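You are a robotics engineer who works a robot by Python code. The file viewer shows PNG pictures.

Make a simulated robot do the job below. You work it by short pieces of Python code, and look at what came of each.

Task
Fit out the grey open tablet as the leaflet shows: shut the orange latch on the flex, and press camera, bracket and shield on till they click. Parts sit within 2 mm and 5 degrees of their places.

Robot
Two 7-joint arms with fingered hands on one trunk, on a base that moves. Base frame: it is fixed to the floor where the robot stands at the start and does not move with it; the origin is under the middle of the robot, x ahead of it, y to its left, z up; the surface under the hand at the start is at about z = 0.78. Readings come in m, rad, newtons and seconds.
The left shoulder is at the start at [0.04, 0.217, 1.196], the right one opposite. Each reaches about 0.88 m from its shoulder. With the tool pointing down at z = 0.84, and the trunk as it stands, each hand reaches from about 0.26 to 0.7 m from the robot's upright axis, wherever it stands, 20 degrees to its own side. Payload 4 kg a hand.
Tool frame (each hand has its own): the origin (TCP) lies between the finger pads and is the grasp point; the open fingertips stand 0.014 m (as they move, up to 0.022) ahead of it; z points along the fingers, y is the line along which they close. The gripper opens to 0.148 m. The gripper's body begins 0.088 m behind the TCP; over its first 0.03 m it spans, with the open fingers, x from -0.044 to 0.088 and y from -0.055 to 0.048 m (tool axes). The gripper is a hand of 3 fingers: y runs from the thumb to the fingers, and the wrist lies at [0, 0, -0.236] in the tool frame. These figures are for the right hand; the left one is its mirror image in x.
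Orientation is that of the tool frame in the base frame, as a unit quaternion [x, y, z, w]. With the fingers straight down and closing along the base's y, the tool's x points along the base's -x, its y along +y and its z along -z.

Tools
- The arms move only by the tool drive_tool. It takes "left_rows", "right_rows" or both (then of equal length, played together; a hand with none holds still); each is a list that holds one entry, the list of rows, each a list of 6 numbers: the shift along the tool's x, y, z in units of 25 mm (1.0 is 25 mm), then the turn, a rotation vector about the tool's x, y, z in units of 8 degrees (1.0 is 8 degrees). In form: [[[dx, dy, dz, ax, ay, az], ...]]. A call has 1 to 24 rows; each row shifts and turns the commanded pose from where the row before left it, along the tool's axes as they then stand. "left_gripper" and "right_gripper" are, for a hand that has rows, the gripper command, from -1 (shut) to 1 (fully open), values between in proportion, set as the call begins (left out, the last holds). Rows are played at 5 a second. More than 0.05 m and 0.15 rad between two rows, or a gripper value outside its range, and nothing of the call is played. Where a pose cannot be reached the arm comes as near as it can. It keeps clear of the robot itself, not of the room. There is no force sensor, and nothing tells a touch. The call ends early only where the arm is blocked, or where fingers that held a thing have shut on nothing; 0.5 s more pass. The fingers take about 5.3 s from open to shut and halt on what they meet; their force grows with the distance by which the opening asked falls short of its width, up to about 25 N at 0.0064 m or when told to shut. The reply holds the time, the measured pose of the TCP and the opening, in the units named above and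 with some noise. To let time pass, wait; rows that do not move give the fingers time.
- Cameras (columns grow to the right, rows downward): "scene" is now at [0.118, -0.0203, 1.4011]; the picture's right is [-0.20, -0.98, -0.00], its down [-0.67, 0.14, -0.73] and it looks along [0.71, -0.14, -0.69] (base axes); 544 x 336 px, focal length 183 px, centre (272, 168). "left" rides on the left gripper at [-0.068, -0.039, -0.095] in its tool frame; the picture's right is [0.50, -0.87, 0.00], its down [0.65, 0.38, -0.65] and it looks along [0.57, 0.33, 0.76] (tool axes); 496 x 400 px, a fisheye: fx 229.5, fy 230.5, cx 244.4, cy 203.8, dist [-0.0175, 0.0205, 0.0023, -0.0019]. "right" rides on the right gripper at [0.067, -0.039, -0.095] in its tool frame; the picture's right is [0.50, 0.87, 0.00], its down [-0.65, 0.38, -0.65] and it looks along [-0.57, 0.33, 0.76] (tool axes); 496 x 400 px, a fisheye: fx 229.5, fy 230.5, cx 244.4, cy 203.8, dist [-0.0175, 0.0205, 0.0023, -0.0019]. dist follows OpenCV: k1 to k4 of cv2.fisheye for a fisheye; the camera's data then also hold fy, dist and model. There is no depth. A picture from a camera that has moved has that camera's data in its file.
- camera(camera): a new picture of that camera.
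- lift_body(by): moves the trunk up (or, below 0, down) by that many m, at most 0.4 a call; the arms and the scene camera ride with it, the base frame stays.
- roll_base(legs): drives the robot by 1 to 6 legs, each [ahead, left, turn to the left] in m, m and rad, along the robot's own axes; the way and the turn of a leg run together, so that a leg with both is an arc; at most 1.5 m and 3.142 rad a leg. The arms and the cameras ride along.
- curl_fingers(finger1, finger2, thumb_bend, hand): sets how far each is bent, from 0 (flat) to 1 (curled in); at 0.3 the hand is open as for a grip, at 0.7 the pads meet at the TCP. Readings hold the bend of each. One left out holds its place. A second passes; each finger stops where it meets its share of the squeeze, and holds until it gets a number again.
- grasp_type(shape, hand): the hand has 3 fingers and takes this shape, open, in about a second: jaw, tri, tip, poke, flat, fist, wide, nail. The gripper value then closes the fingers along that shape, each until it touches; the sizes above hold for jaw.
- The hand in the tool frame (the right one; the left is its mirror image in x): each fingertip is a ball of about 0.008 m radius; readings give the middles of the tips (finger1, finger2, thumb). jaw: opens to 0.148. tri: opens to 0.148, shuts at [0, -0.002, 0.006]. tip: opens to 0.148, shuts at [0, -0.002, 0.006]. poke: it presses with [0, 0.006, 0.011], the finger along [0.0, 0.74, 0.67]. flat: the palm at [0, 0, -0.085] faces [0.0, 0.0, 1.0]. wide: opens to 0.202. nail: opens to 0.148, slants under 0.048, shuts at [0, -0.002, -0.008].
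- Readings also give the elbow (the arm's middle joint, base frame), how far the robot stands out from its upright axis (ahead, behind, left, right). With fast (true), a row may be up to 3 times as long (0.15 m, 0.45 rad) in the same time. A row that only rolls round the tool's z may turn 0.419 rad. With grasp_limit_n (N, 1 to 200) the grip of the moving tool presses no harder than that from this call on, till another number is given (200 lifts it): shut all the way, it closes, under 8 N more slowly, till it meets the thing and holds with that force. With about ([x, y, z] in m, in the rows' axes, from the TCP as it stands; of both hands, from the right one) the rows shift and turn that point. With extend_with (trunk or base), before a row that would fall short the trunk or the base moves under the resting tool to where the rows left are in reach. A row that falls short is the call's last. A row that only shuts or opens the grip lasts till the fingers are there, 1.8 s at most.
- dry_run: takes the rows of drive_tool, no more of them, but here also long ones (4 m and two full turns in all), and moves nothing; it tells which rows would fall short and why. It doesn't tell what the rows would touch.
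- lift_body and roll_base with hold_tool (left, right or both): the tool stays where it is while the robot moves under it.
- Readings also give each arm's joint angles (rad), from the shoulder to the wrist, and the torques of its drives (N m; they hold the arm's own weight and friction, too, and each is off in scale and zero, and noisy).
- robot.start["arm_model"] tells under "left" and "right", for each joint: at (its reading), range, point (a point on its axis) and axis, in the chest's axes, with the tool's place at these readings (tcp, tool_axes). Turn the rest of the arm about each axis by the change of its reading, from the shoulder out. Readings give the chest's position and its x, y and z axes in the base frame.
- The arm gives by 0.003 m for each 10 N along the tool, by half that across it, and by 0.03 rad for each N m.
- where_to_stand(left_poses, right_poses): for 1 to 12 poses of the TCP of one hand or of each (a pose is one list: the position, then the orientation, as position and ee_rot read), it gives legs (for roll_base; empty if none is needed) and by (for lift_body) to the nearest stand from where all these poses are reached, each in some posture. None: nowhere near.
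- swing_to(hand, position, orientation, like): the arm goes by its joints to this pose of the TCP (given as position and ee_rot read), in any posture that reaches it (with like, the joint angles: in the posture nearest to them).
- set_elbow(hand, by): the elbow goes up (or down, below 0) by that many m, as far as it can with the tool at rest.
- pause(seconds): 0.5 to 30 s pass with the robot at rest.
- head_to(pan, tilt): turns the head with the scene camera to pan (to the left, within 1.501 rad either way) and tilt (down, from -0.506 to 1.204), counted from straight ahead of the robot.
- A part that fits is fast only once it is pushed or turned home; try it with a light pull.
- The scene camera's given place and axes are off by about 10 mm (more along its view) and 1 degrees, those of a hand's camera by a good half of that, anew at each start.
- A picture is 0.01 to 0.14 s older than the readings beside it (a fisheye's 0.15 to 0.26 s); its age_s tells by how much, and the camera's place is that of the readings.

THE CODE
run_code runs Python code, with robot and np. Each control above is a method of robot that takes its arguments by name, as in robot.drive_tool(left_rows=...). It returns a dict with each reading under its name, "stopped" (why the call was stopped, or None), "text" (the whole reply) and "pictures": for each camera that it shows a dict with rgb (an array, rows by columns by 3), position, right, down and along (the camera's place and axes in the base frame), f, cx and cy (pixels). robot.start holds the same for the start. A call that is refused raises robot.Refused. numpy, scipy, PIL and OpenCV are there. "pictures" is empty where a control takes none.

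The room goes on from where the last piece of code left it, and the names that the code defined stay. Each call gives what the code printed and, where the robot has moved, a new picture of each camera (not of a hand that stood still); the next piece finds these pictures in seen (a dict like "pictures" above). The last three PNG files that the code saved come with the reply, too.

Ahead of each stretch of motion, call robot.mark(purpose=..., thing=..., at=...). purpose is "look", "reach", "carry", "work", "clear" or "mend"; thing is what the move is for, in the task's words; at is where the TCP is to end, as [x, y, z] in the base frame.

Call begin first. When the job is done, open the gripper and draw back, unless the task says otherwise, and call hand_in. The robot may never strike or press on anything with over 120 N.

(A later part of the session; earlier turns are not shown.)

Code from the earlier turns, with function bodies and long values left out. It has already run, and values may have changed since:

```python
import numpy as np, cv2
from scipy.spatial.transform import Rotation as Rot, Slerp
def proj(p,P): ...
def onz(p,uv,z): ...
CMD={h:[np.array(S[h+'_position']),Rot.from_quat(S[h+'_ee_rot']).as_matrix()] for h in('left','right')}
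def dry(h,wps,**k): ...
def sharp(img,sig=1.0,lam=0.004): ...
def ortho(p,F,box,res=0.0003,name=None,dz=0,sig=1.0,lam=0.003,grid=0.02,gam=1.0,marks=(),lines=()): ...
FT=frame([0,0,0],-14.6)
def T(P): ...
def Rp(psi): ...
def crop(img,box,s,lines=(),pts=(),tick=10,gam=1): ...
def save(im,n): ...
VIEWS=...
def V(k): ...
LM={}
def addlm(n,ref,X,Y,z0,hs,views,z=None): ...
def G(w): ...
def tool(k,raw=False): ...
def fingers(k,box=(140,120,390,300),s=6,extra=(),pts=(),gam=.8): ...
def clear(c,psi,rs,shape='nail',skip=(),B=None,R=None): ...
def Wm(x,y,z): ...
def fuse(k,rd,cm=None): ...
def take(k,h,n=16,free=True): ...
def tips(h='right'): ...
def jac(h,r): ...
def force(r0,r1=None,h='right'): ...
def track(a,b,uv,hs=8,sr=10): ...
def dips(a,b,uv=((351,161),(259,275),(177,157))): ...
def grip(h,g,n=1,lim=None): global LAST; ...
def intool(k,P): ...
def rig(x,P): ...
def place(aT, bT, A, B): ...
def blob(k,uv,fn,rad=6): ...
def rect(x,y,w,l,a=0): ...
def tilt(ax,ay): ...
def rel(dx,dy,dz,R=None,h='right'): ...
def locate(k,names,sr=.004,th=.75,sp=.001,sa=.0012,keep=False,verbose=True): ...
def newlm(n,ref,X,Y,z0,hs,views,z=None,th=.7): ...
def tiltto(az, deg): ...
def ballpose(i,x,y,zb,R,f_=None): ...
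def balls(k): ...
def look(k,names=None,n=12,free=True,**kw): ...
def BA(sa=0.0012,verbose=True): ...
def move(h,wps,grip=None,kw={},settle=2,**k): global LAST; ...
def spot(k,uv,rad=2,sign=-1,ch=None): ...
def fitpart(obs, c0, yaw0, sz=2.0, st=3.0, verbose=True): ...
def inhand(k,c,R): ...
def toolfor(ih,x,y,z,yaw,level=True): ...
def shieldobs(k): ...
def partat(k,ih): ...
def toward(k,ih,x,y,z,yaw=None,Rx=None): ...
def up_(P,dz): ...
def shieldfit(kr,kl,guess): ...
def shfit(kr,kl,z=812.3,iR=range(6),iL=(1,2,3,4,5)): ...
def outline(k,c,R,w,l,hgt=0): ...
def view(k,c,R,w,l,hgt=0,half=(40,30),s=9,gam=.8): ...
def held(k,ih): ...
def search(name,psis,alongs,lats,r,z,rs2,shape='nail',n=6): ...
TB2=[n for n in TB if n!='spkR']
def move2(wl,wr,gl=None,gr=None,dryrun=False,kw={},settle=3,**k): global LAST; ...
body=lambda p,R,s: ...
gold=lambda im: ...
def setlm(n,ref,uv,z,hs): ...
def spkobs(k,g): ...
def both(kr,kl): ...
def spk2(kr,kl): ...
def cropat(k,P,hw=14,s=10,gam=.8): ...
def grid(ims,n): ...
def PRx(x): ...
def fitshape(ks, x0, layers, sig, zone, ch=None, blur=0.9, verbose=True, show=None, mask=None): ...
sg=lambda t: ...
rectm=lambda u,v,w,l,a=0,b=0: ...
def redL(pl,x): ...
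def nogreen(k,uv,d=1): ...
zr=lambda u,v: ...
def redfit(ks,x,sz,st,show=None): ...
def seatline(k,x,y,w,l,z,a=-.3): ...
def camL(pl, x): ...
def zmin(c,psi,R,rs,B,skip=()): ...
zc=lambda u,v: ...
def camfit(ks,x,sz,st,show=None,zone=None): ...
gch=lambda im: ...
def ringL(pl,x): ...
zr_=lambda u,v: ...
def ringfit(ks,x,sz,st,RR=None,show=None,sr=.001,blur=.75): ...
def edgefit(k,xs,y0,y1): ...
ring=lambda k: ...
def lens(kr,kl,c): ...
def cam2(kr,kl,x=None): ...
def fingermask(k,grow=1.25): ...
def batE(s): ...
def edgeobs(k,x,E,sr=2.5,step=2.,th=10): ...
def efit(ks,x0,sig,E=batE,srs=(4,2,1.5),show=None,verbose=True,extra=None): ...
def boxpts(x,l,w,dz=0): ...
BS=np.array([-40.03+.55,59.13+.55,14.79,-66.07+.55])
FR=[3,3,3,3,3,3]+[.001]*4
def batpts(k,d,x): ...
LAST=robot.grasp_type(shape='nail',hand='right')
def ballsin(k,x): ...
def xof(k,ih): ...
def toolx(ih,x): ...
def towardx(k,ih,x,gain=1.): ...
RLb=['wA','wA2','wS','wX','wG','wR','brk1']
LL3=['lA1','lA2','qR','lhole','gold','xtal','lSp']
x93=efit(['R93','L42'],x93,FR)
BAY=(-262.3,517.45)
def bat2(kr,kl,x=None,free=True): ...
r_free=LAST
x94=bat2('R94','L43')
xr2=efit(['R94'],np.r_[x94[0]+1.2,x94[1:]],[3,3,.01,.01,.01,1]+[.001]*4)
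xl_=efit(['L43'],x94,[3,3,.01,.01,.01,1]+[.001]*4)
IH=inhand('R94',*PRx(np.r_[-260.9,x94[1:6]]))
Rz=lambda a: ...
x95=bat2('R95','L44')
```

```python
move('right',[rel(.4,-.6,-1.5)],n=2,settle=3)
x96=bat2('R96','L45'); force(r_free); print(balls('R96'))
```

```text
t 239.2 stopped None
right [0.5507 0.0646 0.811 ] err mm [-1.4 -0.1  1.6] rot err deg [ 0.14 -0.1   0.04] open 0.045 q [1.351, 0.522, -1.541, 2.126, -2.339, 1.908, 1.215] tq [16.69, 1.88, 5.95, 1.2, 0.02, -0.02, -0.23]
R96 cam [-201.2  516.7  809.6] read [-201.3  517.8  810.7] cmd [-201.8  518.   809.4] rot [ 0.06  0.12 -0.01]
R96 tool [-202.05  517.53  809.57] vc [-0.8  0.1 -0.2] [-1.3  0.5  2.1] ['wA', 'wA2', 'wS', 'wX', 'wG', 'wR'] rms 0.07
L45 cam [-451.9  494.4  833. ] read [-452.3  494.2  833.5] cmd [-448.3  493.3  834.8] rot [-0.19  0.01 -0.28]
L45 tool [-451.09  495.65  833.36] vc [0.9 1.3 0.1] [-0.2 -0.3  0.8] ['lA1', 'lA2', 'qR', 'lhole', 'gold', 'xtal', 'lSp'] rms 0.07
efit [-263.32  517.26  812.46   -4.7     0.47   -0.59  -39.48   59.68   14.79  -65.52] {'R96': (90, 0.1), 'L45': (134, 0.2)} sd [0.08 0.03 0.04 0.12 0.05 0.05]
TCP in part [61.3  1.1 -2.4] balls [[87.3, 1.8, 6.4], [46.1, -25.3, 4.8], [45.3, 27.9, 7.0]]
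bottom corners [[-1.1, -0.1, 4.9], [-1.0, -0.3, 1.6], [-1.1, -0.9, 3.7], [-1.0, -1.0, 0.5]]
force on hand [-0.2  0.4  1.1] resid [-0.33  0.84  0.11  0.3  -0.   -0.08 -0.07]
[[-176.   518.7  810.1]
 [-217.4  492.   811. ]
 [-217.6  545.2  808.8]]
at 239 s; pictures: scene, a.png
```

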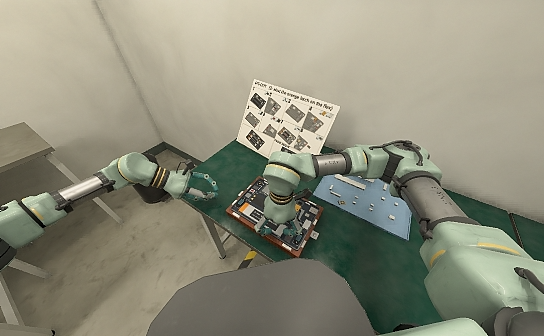

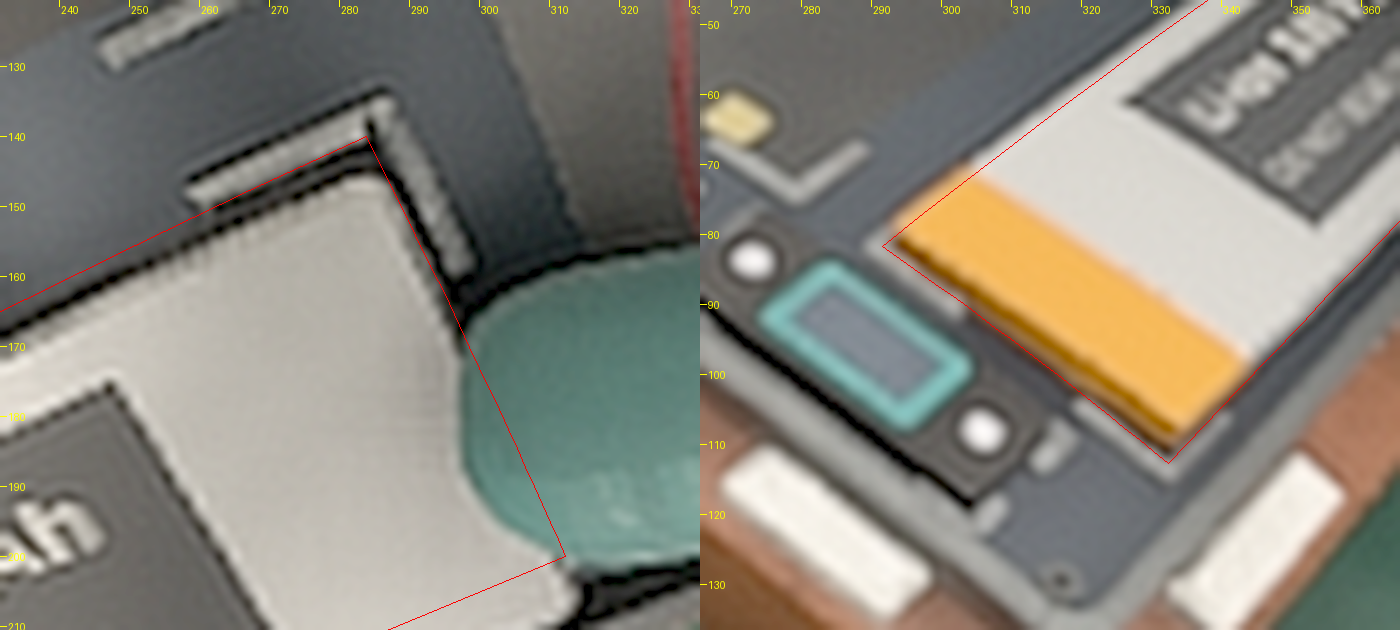

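```python
move('right',[rel(.8,.7,-.2)],n=2,settle=3)
x97=bat2('R97','L46'); force(r_free); print(balls('R97'))
```

```text
t 240.3 stopped None
right [0.5507 0.0643 0.8109] err mm [-1.9  0.5  1.7] rot err deg [ 0.14 -0.1   0.04] open 0.045 q [1.351, 0.524, -1.541, 2.126, -2.339, 1.908, 1.215] tq [16.76, 1.66, 5.7, 1.08, 0.02, 0.07, -0.18]
R97 cam [-200.9  516.7  809.5] read [-201.   517.9  810.6] cmd [-201.   518.7  809.2] rot [ 0.03  0.09 -0.01]
R97 tool [-201.76  517.54  809.44] vc [-1.  -0.2 -0.2] [-1.3  0.5  2. ] ['wA', 'wA2', 'wS', 'wX', 'wG', 'wR'] rms 0.08
L46 cam [-451.9  494.3  833.1] read [-452.3  494.1  833.4] cmd [-448.3  493.3  834.8] rot [-0.18  0.01 -0.27]
L46 tool [-451.17  495.62  833.32] vc [0.9 1.4 0.1] [-0.3 -0.3  0.6] ['lA1', 'lA2', 'qR', 'lhole', 'gold', 'xtal', 'lSp'] rms 0.06
efit [-263.02  517.26  812.21   -4.83    0.29   -0.57  -39.48   59.68   14.79  -65.52] {'R97': (90, 0.09), 'L46': (134, 0.2)} sd [0.08 0.03 0.03 0.12 0.05 0.05]
TCP in part [61.3  1.1 -2.4] balls [[87.3, 1.8, 6.3], [46.1, -25.3, 4.8], [45.4, 27.9, 7.0]]
bottom corners [[-0.8, -0.2, 4.4], [-0.7, -0.3, 1.1], [-0.8, -0.8, 3.8], [-0.7, -1.0, 0.4]]
force on hand [-0.5  0.2  1.5] resid [-0.13  0.48  0.03  0.22 -0.01 -0.05 -0.02]
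[[-175.7  518.7  810. ]
 [-217.2  492.   810.9]
 [-217.4  545.2  808.6]]
at 240 s; pictures: scene, a.png
```

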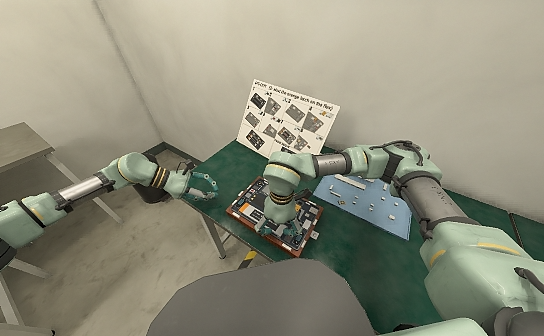

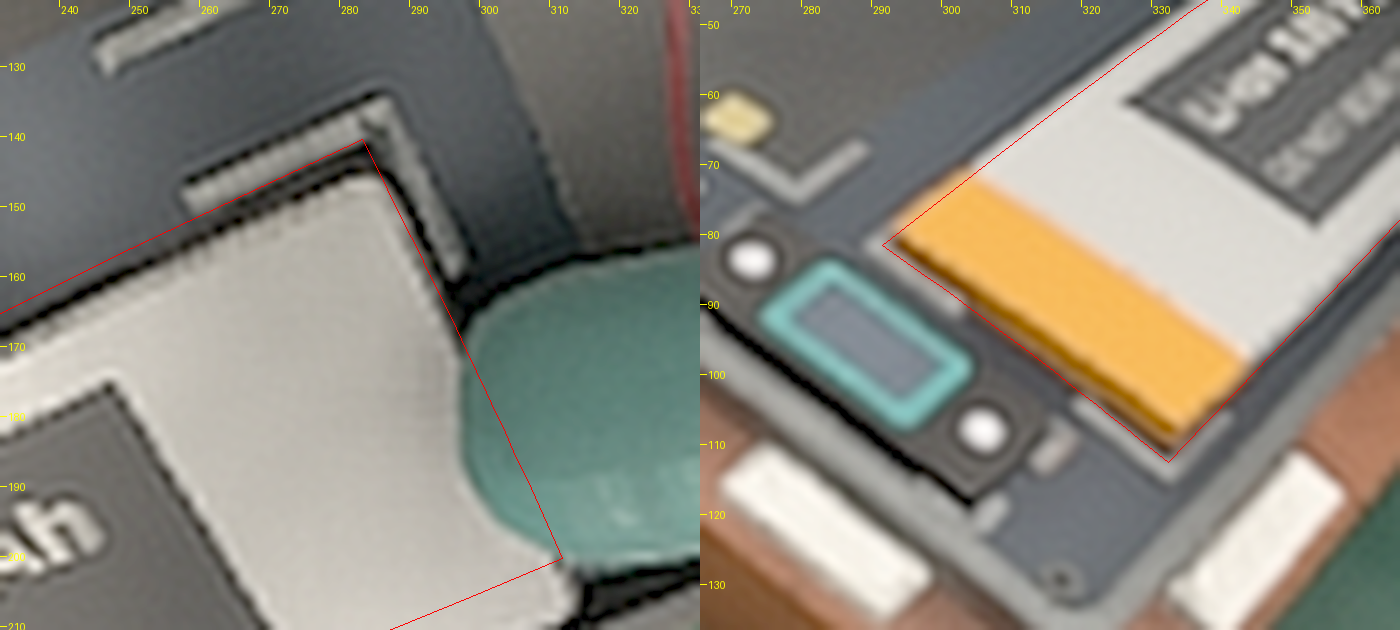

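```python
move('right',[rel(.5,.7,0)],n=1,settle=2)
x98=bat2('R98','L47')
robot.mark(purpose='clear',thing='battery',at=[float(x) for x in CMD['right'][0]+[0,0,.025]])
move('right',[rel(0,0,.8)],grip=G(0.0505),n=1,settle=3); tips()
x99=bat2('R99','L48',[*BAY,810.2,0,0,-.35]); force(r_free)
```

```text
t 241.0 stopped None
right [0.5528 0.0653 0.8107] err mm [-0.4  2.2  1.5] rot err deg [ 0.15 -0.1   0.21] open 0.045 q [1.351, 0.527, -1.541, 2.126, -2.337, 1.906, 1.21] tq [17.44, 2.31, 5.63, 0.74, -0.14, 0.15, -0.14]
R98 cam [-200.2  518.9  809.2] read [-202.5  519.7  810.4] cmd [-200.5  519.4  809.2] rot [0.04 0.08 0.1 ]
R98 tool [-201.23  518.53  809.3 ] vc [-0.5 -0.7 -0.2] [-1.1  0.5  1. ] ['wA', 'wA2', 'wS', 'wX', 'wG', 'wR'] rms 0.09
L47 cam [-452.   494.2  833.1] read [-452.3  493.9  833.5] cmd [-448.3  493.3  834.8] rot [-0.18  0.   -0.27]
L47 tool [-451.24  495.5   833.4 ] vc [0.9 1.4 0.2] [-0.1 -0.3  0.4] ['lA1', 'lA2', 'qR', 'lhole', 'gold', 'xtal', 'lSp'] rms 0.06
efit [-262.38  518.03  812.11   -4.82    0.3    -0.31  -39.48   59.68   14.79  -65.52] {'R98': (91, 0.1), 'L47': (134, 0.21)} sd [0.08 0.03 0.03 0.12 0.05 0.05]
TCP in part [61.2  1.1 -2.4] balls [[87.2, 1.7, 6.3], [45.9, -25.3, 4.8], [45.3, 27.9, 7.0]]
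bottom corners [[-0.1, 0.2, 4.4], [-0.1, 0.1, 1.0], [-0.1, 0.3, 3.6], [-0.1, 0.2, 0.3]]
t 242.8 stopped None
right [0.5517 0.064  0.8121] err mm [-1.5  0.9  2.1] rot err deg [ 0.3  -0.07  0.04] open 0.0474 q [1.353, 0.531, -1.539, 2.128, -2.335, 1.904, 1.208] tq [15.83, 1.46, 5.42, 1.07, 0.07, -0.13, -0.17]
tips r [28.4 32.  31.1] z [-8.8 -7.2 -7.1] bend [0.63, 0.61, 0.51] open 0.0474
R99 cam [-199.7  518.   811.4] read [-201.   519.   811.8] cmd [-200.5  519.4  810. ] rot [-0.06  0.28  0.01]
R99 tool [-200.57  519.64  810.2 ] vc [-0.6  0.9 -0.6] [-2.1  0.8  2. ] ['wA', 'wA2', 'wS', 'wX', 'wG', 'wR'] rms 0.13
L48 cam [-451.7  494.6  833. ] read [-452.1  494.2  833.5] cmd [-448.3  493.3  834.8] rot [-0.19  0.02 -0.27]
L48 tool [-450.98  495.67  833.38] vc [0.9 1.2 0.1] [-0.3 -0.4  0.6] ['lA1', 'lA2', 'qR', 'lhole', 'gold', 'xtal', 'lSp'] rms 0.06
efit [-262.5   517.65  809.82   -0.3    -0.07   -0.28  -39.48   59.68   14.79  -65.52] {'R99': (96, 0.1), 'L48': (134, 0.2)} sd [0.08 0.03 0.03 0.11 0.05 0.05]
TCP in part [61.9  2.3  0.3] balls [[90.1, 4.7, 9.4], [45.9, -25.0, 8.9], [45.1, 28.9, 5.6]]
bottom corners [[-0.2, 0.1, 0.0], [-0.2, 0.1, -0.2], [-0.2, 0.3, 0.2], [-0.2, 0.3, 0.0]]
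force on hand [0.3 1.2 3.5] resid [-0.31  0.74  0.12  0.18  0.01 -0.07 -0.01]
at 243 s; pictures: scene, a.png
```

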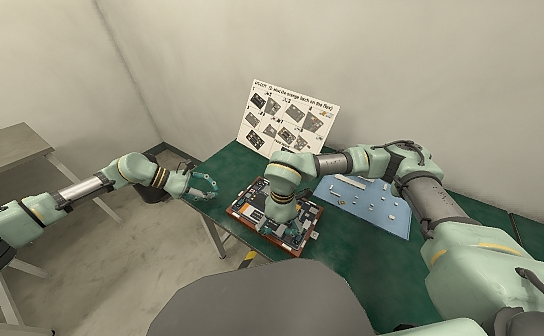

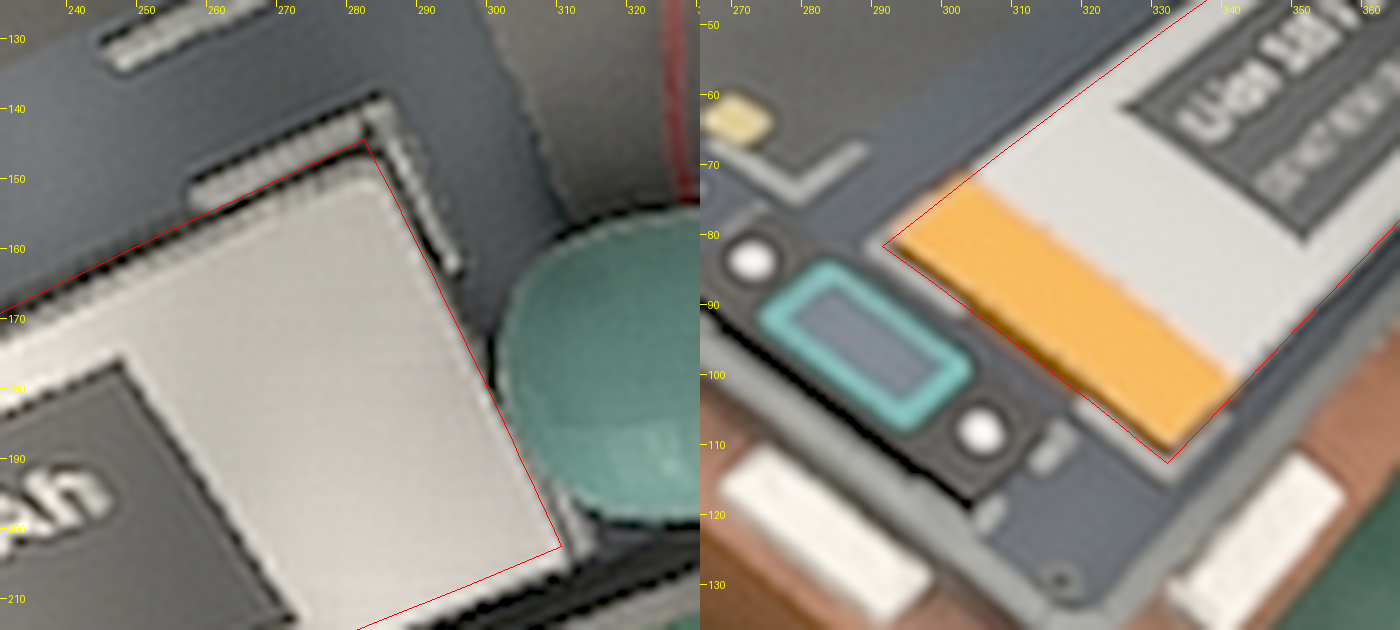

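```python
Re=Rp(119.3)
wps=[rel(0,0,26),(Wm(-90,720,845),Re),(Wm(-20,895,826),Re),(Wm(-13.3,915.5,812),Re),(Wm(-13.3,915.8,803),Re)]
r=dry('right',wps,n=17)
if 'every row' in r['text']:
    robot.mark(purpose='reach',thing='battery',at=[float(x) for x in Wm(-13.3,915.8,793)])
    move('right',wps,n=17,settle=4); r_free=LAST; tips()
    TRb2=['v8','v9','vb1','vb10','vb2','t_b11','t_b10','t_blk']
    look('R100',TRb2,sp=.002,sa=.002); take('L49','left'); locate('L49',LL3,sp=.002,sa=.002)
    x100=efit(['R100'],np.r_[-69.5,916.5,795.7,0,0,-.68,BS],[3,3,3,.2,.2,3]+[.001]*4); ballsin('R100',x100)
    save(fingers('R100',(0,0,496,400),3,extra=[proj(V('R100'),boxpts(x100,161.3,39.8))]),'a.png')
```

```text
every row is in reach
right fingertips at the last pose, as now bent (base frame): [[0.881, -0.245, 0.811], [0.866, -0.195, 0.81], [0.918, -0.209, 0.81]]
t 247.8 stopped None
right [ 0.8885 -0.216   0.804 ] err mm [-1.1  2.   1. ] rot err deg [ 0.02 -0.16  0.09] open 0.05 q [1.443, 1.021, -1.607, 1.187, -2.089, 1.684, -0.094] tq [17.11, 2.6, 5.61, 0.21, -0.18, 0.05, -0.13]
tips r [33.5 33.1 32.6] z [-6.5 -6.7 -7.3] bend [0.6, 0.59, 0.48] open 0.05
R100 cam [-13.6 916.3 803.5] read [-14.9 915.5 803.7] cmd [-13.3 915.8 803. ] rot [0.07 0.2  0.17]
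R100 tool [-12.91 915.46 802.43] vc [ 0.7 -0.4 -0.8] [-2.2  0.3  0.7] ['v8', 'v9', 'vb2', 't_b11'] rms 0.18
L49 cam [-449.7  495.4  832.9] read [-450.2  496.3  833.7] cmd [-448.3  493.3  834.8] rot [-0.25  0.01 -0.22]
L49 tool [-450.22  496.34  833.26] vc [-0.2  0.6  0. ] [ 0.7 -0.4  0.3] ['lA1', 'lA2', 'qR', 'lhole', 'gold', 'xtal', 'lSp'] rms 0.08
efit [-69.58 916.86 796.14   0.33   0.16  -0.69 -39.48  59.68  14.79 -65.52] {'R100': (113, 0.1)} sd [0.08 0.1  0.15 0.14 0.11 0.08]
TCP in part [56.7 -0.7  6.5] balls [[90.1, 0.5, 13.0], [40.8, -29.8, 13.3], [40.1, 27.4, 13.6]]
at 248 s; pictures: scene, right, a.png
```

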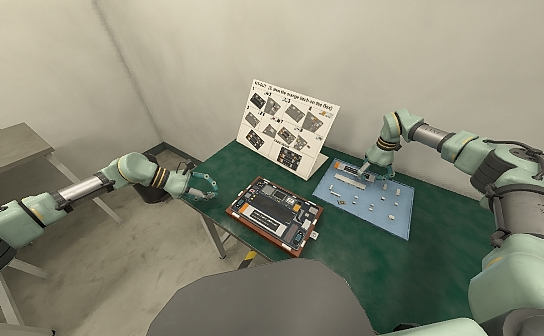

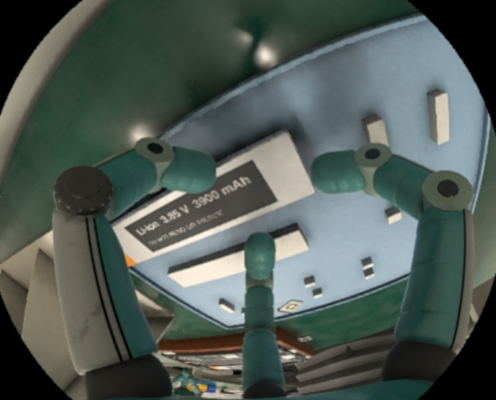

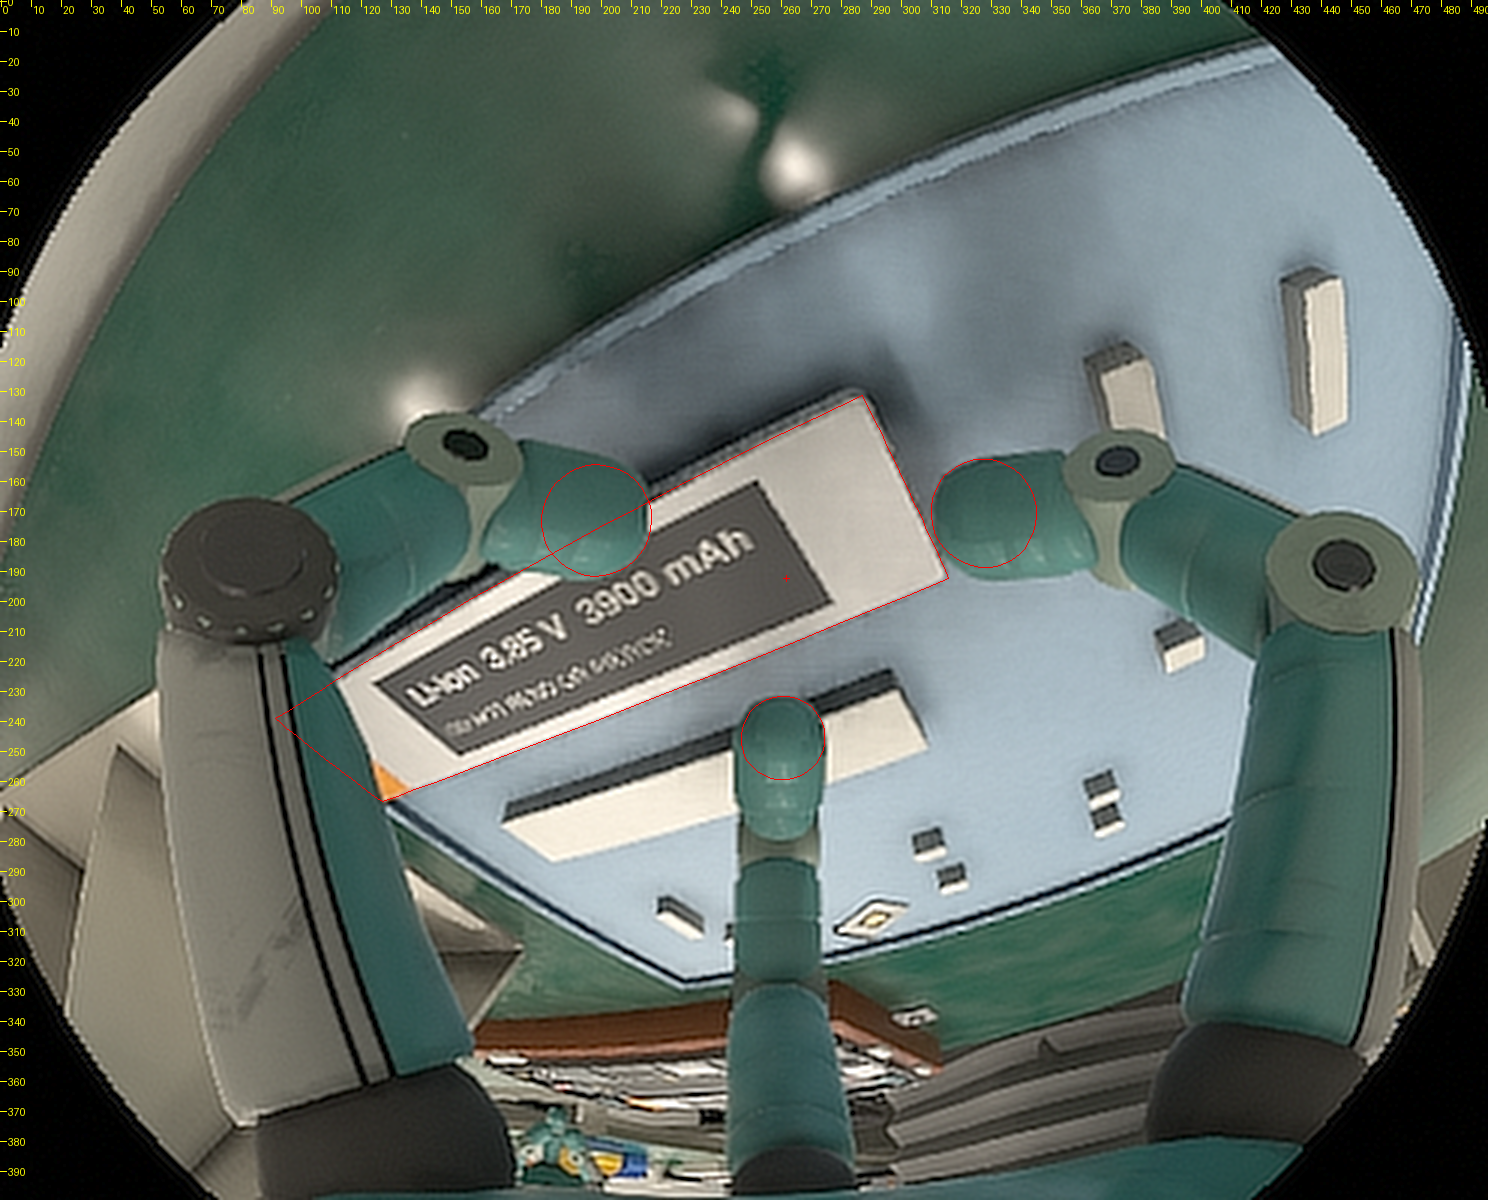

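```python
move('right',[rel(-0.7,0.7,-9.8)],n=3,settle=3); force(r_free); r_free=LAST
look('R101',TRb2,sp=.002,sa=.002)
x101=efit(['R101'],x100,[3,3,3,.2,.2,3]+[.001]*4); ballsin('R101',x101)
t,Rt=tool('R101'); c,R=PRx(x101); q=R.T@(t-c)*1e3
if -3.7<q[2]<-2.5 and abs(q[1])<1.5:
    grip('right',G(0.040),3,10)
    look('R102',TRb2,free=False,sp=.002,sa=.002)
    x102=efit(['R102'],x101,FR,srs=(8,4,2,1.5)); ballsin('R102',x102)
    save(fingers('R102',(120,100,400,300),5),'a.png')
```

```text
t 249.0 stopped None
right [ 0.8889 -0.2182  0.7938] err mm [-1.5 -0.7  0.6] rot err deg [ 0.18 -0.14  0.25] open 0.05 q [1.419, 1.011, -1.602, 1.162, -2.082, 1.66, -0.096] tq [16.32, 3.29, 5.63, -0.02, -0.09, -0.01, -0.16]
force on hand [-0.2 -0.1  0.7] resid [-0.43  0.62  0.24 -0.18  0.12 -0.06 -0.03]
R101 cam [-13.6 916.8 793.1] read [-12.9 916.4 793.5] cmd [-14.  916.5 793.2] rot [0.03 0.09 0.24]
R101 tool [-14.51 916.9  793.02] vc [-1.   0.3 -0.2] [-1.3  0.1 -0.5] ['v8', 'v9', 'vb2', 't_b11'] rms 0.13
efit [-69.51 916.7  795.92   0.38   0.02  -0.68 -39.48  59.68  14.79 -65.52] {'R101': (121, 0.02)} sd [0.08 0.1  0.14 0.13 0.11 0.08]
TCP in part [55.   0.8 -2.9] balls [[88.4, 2.1, 3.6], [39.2, -28.2, 4.0], [38.4, 29.0, 4.3]]
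t 250.7 stopped None
right [ 0.8887 -0.2181  0.7936] err mm [-1.7 -0.6  0.4] rot err deg [ 0.18 -0.14  0.25] open 0.0453 q [1.419, 1.011, -1.602, 1.164, -2.082, 1.66, -0.096] tq [16.93, 3.38, 5.61, -0.08, -0.13, -0.01, -0.15]
tips r [26.3 29.6 30.1] z [-10.6  -7.6  -7.8] bend [0.65, 0.62, 0.51] open 0.0453
R102 cam [-13.6 916.7 792.8] read [-13.  916.2 793.3] cmd [-14.  916.5 793.2] rot [0.01 0.08 0.25]
R102 tool [-14.56 916.91 792.9 ] vc [-1.3  0.4 -0.1] [-1.2  0.3 -0.7] ['v8', 'v9', 't_b11'] rms 0.13
efit [-74.32 916.78 796.18   0.66  -0.19  -0.36 -39.48  59.68  14.79 -65.52] {'R102': (105, 0.07)} sd [0.16 0.19 0.27 0.28 0.19 0.14]
TCP in part [59.7  0.5 -3.5] balls [[86.0, 1.0, 7.0], [45.5, -25.3, 4.5], [44.5, 26.5, 4.1]]
at 251 s; pictures: scene, right, a.png
```

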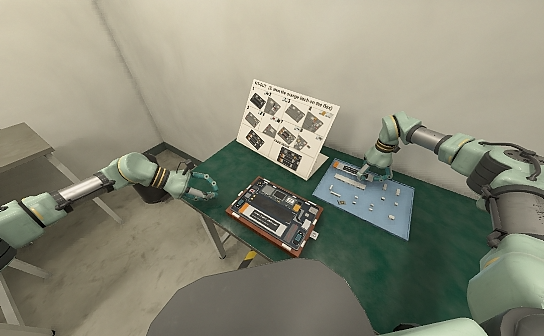

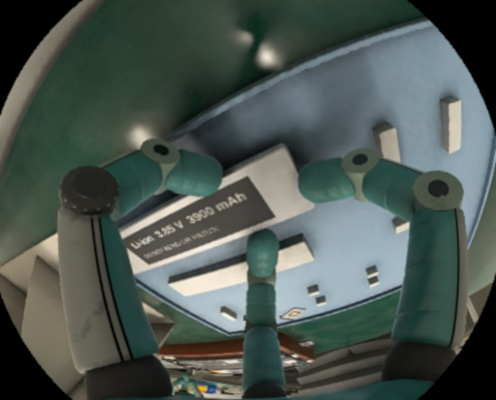

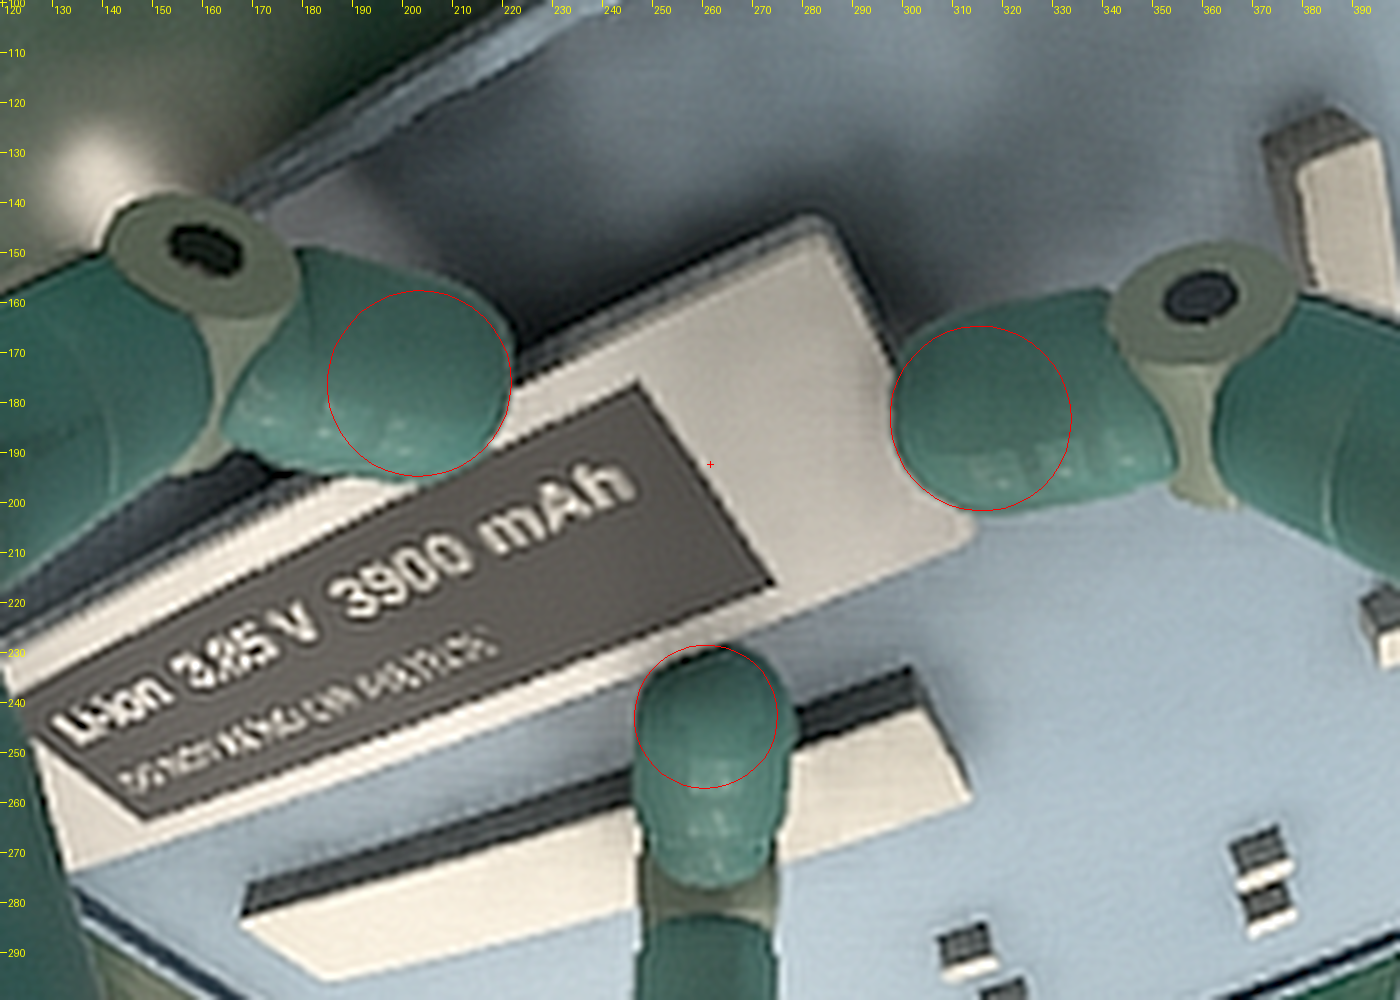

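```python
BAY=(-261.9,571.55)
robot.mark(purpose='carry',thing='battery',at=[float(x) for x in Wm(-202,571.5,808)])
IH=inhand('R102',*PRx(x102))
move('right',[rel(0,0,6),rel(0,-3,30)],n=6,settle=2); tips()
look('R103',TRb2,sp=.002,sa=.002); print(xof('R103',IH))
x103=efit(['R103'],np.r_[xof('R103',IH),BS],FR); ballsin('R103',x103)
IH=inhand('R103',*PRx(x103))
if abs(x103[4])<1.5 and abs(x103[3])<2:
    P1=toolx(IH,[BAY[0]+.7,BAY[1]+.7,820,0,-.6,-.35])
    wps=[(Wm(-28,745,838),Rp(119.5)),(P1[0]+Wm(30,28,20),P1[1]),up_(P1,6),P1]
    r=dry('right',wps,n=20)
    if 'every row' in r['text']:
        move('right',wps,n=20,settle=4); r_free=LAST; tips()
        look('R104',TB2+['pA2','qR'],sp=.002,sa=.002); take('L50','left'); locate('L50',LL3,sp=.002,sa=.002); print(xof('R104',IH))
        x104=efit(['R104'],np.r_[xof('R104',IH),BS],FR); ballsin('R104',x104)
        x104=efit(['R104','L50'],x104,FR); ballsin('R104',x104)
        save(crop(sharp(VIEWS['R104'][1]['avg']),(0,0,496,330),3,[proj(V('R104'),boxpts(x104,161.3,39.8))]),'a.png'); save(crop(sharp(VIEWS['L50'][1]['avg']),(200,0,400,150),6,[proj(V('L50'),boxpts(x104,161.3,39.8,dz)) for dz in(0,-4.5)],gam=.7),'b.png')
```

```text
t 252.5 stopped None
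right [ 0.8865 -0.2166  0.8225] err mm [-1.   0.1 -0.7] rot err deg [ 0.09 -0.07  0.25] open 0.0452 q [1.485, 1.031, -1.616, 1.208, -2.101, 1.731, -0.106] tq [17.16, 1.98, 6.18, -0.39, -0.03, -0.01, -0.15]
tips r [24.8 30.3 30.1] z [-11.4  -9.   -7.8] bend [0.67, 0.62, 0.51] open 0.0452
R103 cam [-13.7 914.6 821.8] read [-13.9 913.7 822.2] cmd [-14.  913.5 823.2] rot [-0.09  0.06  0.16]
R103 tool [-13.34 913.76 821.41] vc [ 0.3 -0.  -1.1] [-0.6  1.3  1.4] ['v8', 'v9', 'vb1', 't_b11'] rms 0.22
[-73.0947 913.6098 824.6799   0.4972  -0.1948  -0.3326]
efit [-75.07 914.82 822.09  -0.19  -3.44  -1.28 -39.48  59.68  14.79 -65.52] {'R103': (106, 0.08)} sd [0.17 0.19 0.27 0.27 0.18 0.14]
TCP in part [61.6  0.3 -4.4] balls [[87.0, 1.0, 5.5], [47.4, -26.2, 5.5], [46.4, 26.0, 4.3]]
at 253 s; pictures: scene, right
```

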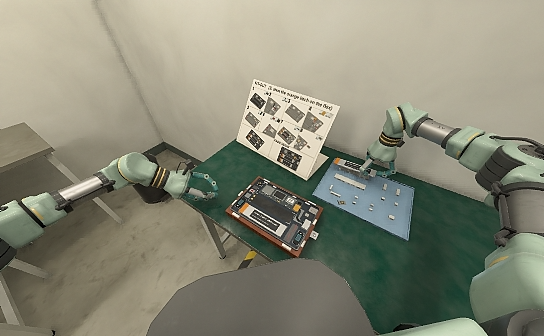

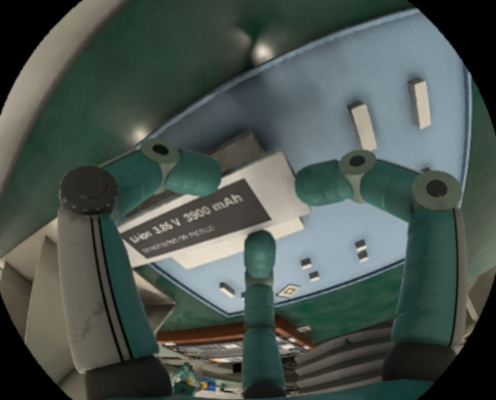

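```python
Pm=toolx(IH,[-75,855,822,0,0,-.4])
move('right',[Pm],n=6,settle=3); tips()
look('R104',TRb2,sp=.002,sa=.002); print(xof('R104',IH))
x104=efit(['R104'],np.r_[xof('R104',IH),BS],FR,srs=(7,4,2,1.5)); ballsin('R104',x104)
save(np.vstack([fingers(k,(120,130,400,280),4) for k in('R103','R104')]),'a.png')
```

```text
t 254.7 stopped None
right [ 0.828  -0.2014  0.8176] err mm [-2.7  1.1 -0. ] rot err deg [0.28 0.13 0.13] open 0.0449 q [1.426, 1.168, -1.56, 1.552, -2.1, 1.656, 0.113] tq [14.17, 3.86, 7.03, 0.17, -0.1, -0.08, -0.15]
tips r [23.9 30.3 29.4] z [-10.3  -9.   -7.1] bend [0.67, 0.62, 0.51] open 0.0449
R104 cam [-14.7 853.8 817.5] read [-13.8 853.2 817.3] cmd [-13.4 854.9 817.6] rot [-0.06  0.22  0.14]
R104 tool [-13.65 853.54 816.76] vc [-0.2 -0.4 -0.7] [-2.6  1.4  3.2] ['v8', 'v9', 'vb1', 'vb10', 't_b11', 't_b10', 't_blk'] rms 0.18
[-75.2322 853.3123 821.2017  -0.0977   0.0553  -0.0756]
efit [-75.25 853.21 822.    -0.18   1.3   -0.08 -39.48  59.68  14.79 -65.52] {'R104': (105, 0.09)} sd [0.19 0.2  0.27 0.29 0.18 0.14]
TCP in part [61.7  0.4 -3.8] balls [[85.9, 1.3, 5.5], [47.3, -26.1, 5.7], [47.7, 26.1, 3.8]]
at 255 s; pictures: scene, right, a.png
```

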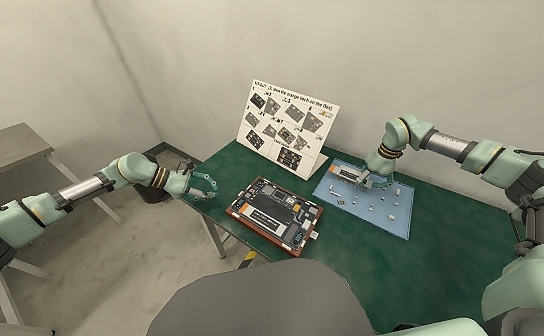

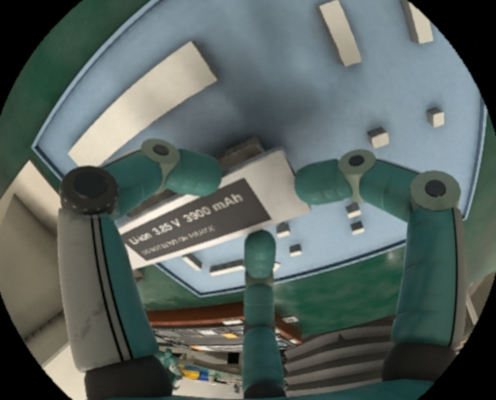

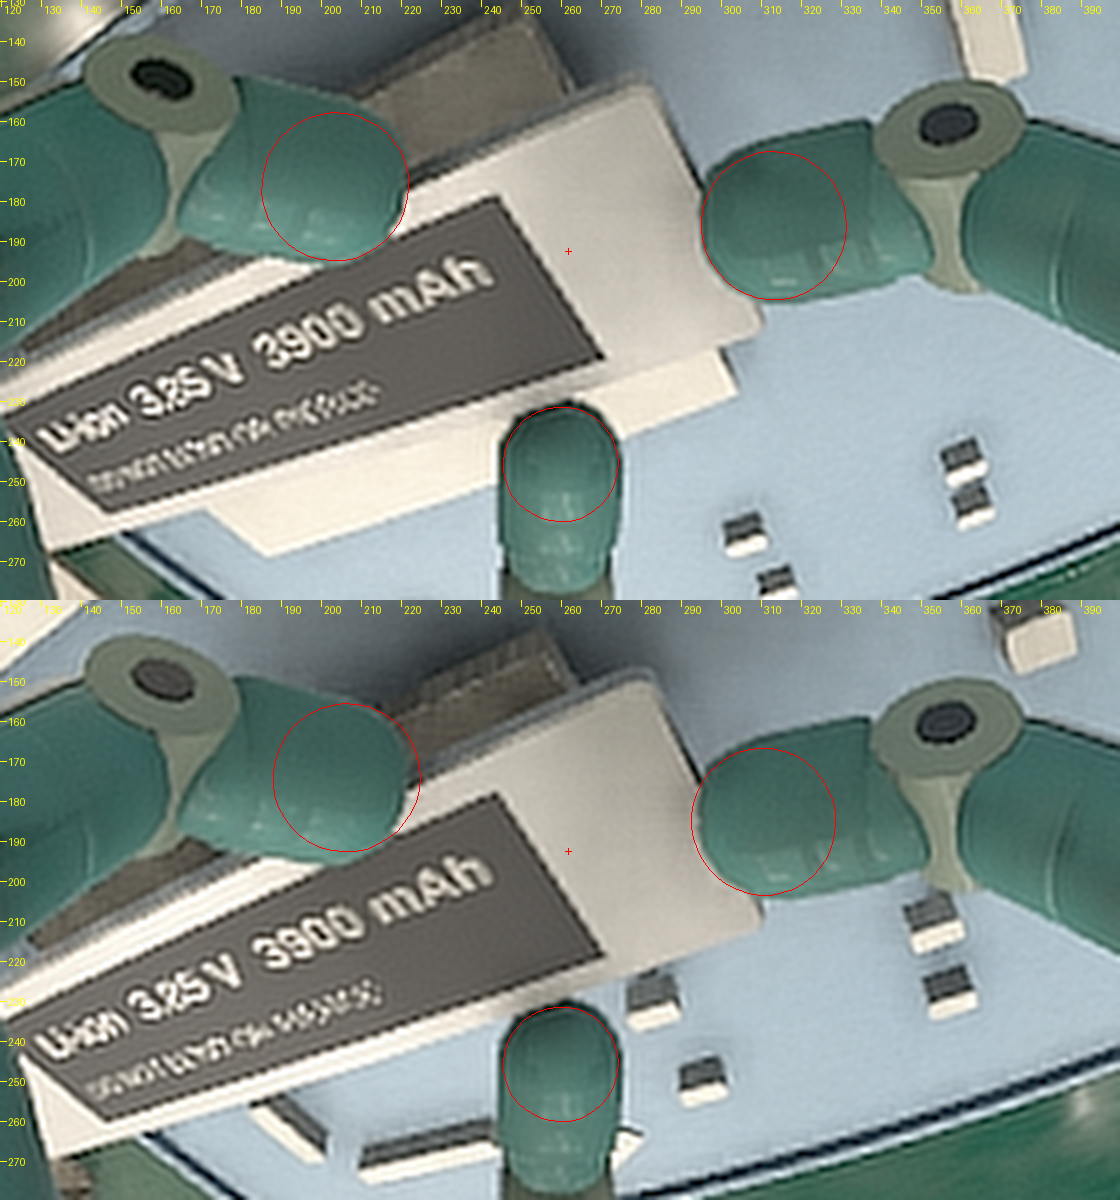

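```python
IH=inhand('R104',*PRx(x104))
P1=toolx(IH,[BAY[0]+.7,BAY[1]+.7,821,0,-.3,-.35])
wps=[(Wm(-28,745,836),CMD['right'][1]),(P1[0]+Wm(30,28,20),P1[1]),up_(P1,6),P1]
r=dry('right',wps,n=17)
if 'every row' in r['text']:
    move('right',wps,n=17,settle=4); r_free=LAST; tips()
    look('R105',TB2+['pA2','qR'],sp=.002,sa=.002); take('L50','left'); locate('L50',LL3,sp=.002,sa=.002); print(xof('R105',IH))
    x105=efit(['R105'],np.r_[xof('R105',IH),BS],FR,srs=(7,4,2,1.5)); ballsin('R105',x105)
    x105=efit(['R105','L50'],x105,FR); ballsin('R105',x105)
    save(crop(sharp(VIEWS['R105'][1]['avg']),(0,0,496,330),3,[proj(V('R105'),boxpts(x105,161.3,39.8))]),'a.png'); save(crop(sharp(VIEWS['L50'][1]['avg']),(200,0,400,150),6,[proj(V('L50'),boxpts(x105,161.3,39.8,dz)) for dz in(0,-4.5)],gam=.7),'b.png')
```

```text
every row is in reach
right fingertips at the last pose, as now bent (base frame): [[0.597, 0.025, 0.827], [0.581, 0.07, 0.827], [0.631, 0.057, 0.826]]
t 259.8 stopped None
right [0.6041 0.0501 0.818 ] err mm [-0.   1.3  0.5] rot err deg [0.28 0.09 0.14] open 0.045 q [1.393, 0.625, -1.553, 2.1, -2.36, 1.864, 1.11] tq [16.8, 2.37, 6.29, 0.92, -0.14, -0.12, -0.21]
tips r [23.9 30.3 29.2] z [-10.3  -9.   -8.2] bend [0.67, 0.62, 0.5] open 0.045
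R105 cam [-199.9  571.7  818. ] read [-200.8  573.2  817.7] cmd [-199.5  572.3  817.5] rot [-0.07  0.38  0.17]
R105 tool [-202.44  571.49  817.37] vc [-2.6 -0.4 -0.6] [0.1 3.9 0.7] ['chipS', 'chipB', 'simc', 'wire', 'ant1', 'shl', 'brk1'] rms 0.26
L50 cam [-451.1  495.8  832.9] read [-451.5  495.3  832.7] cmd [-448.3  493.3  834.8] rot [-0.14  0.03 -0.24]
L50 tool [-451.    495.71  833.2 ] vc [0.2 0.1 0.4] [-0.1 -0.   0.1] ['qR', 'lhole', 'lSp'] rms 0.02
[-264.1339  571.2282  821.2431   -0.2908    0.03     -0.139 ]
efit [-264.09  571.1   821.34    0.28   -0.02   -0.08  -39.48   59.68   14.79  -65.52] {'R105': (104, 0.09)} sd [0.18 0.2  0.27 0.28 0.18 0.14]
TCP in part [61.7  0.5 -4. ] balls [[85.9, 1.3, 5.3], [47.3, -25.9, 5.8], [46.7, 25.4, 4.6]]
efit [-264.44  570.63  820.69   -0.57    0.02   -0.05  -39.48   59.68   14.79  -65.52] {'R105': (107, 0.1), 'L50': (113, 0.2)} sd [0.05 0.03 0.03 0.12 0.06 0.06]
TCP in part [62.   1.  -3.3] balls [[86.2, 1.7, 6.1], [47.6, -25.6, 6.1], [47.1, 25.8, 5.6]]
at 260 s; pictures: scene, right, a.png, b.png
```

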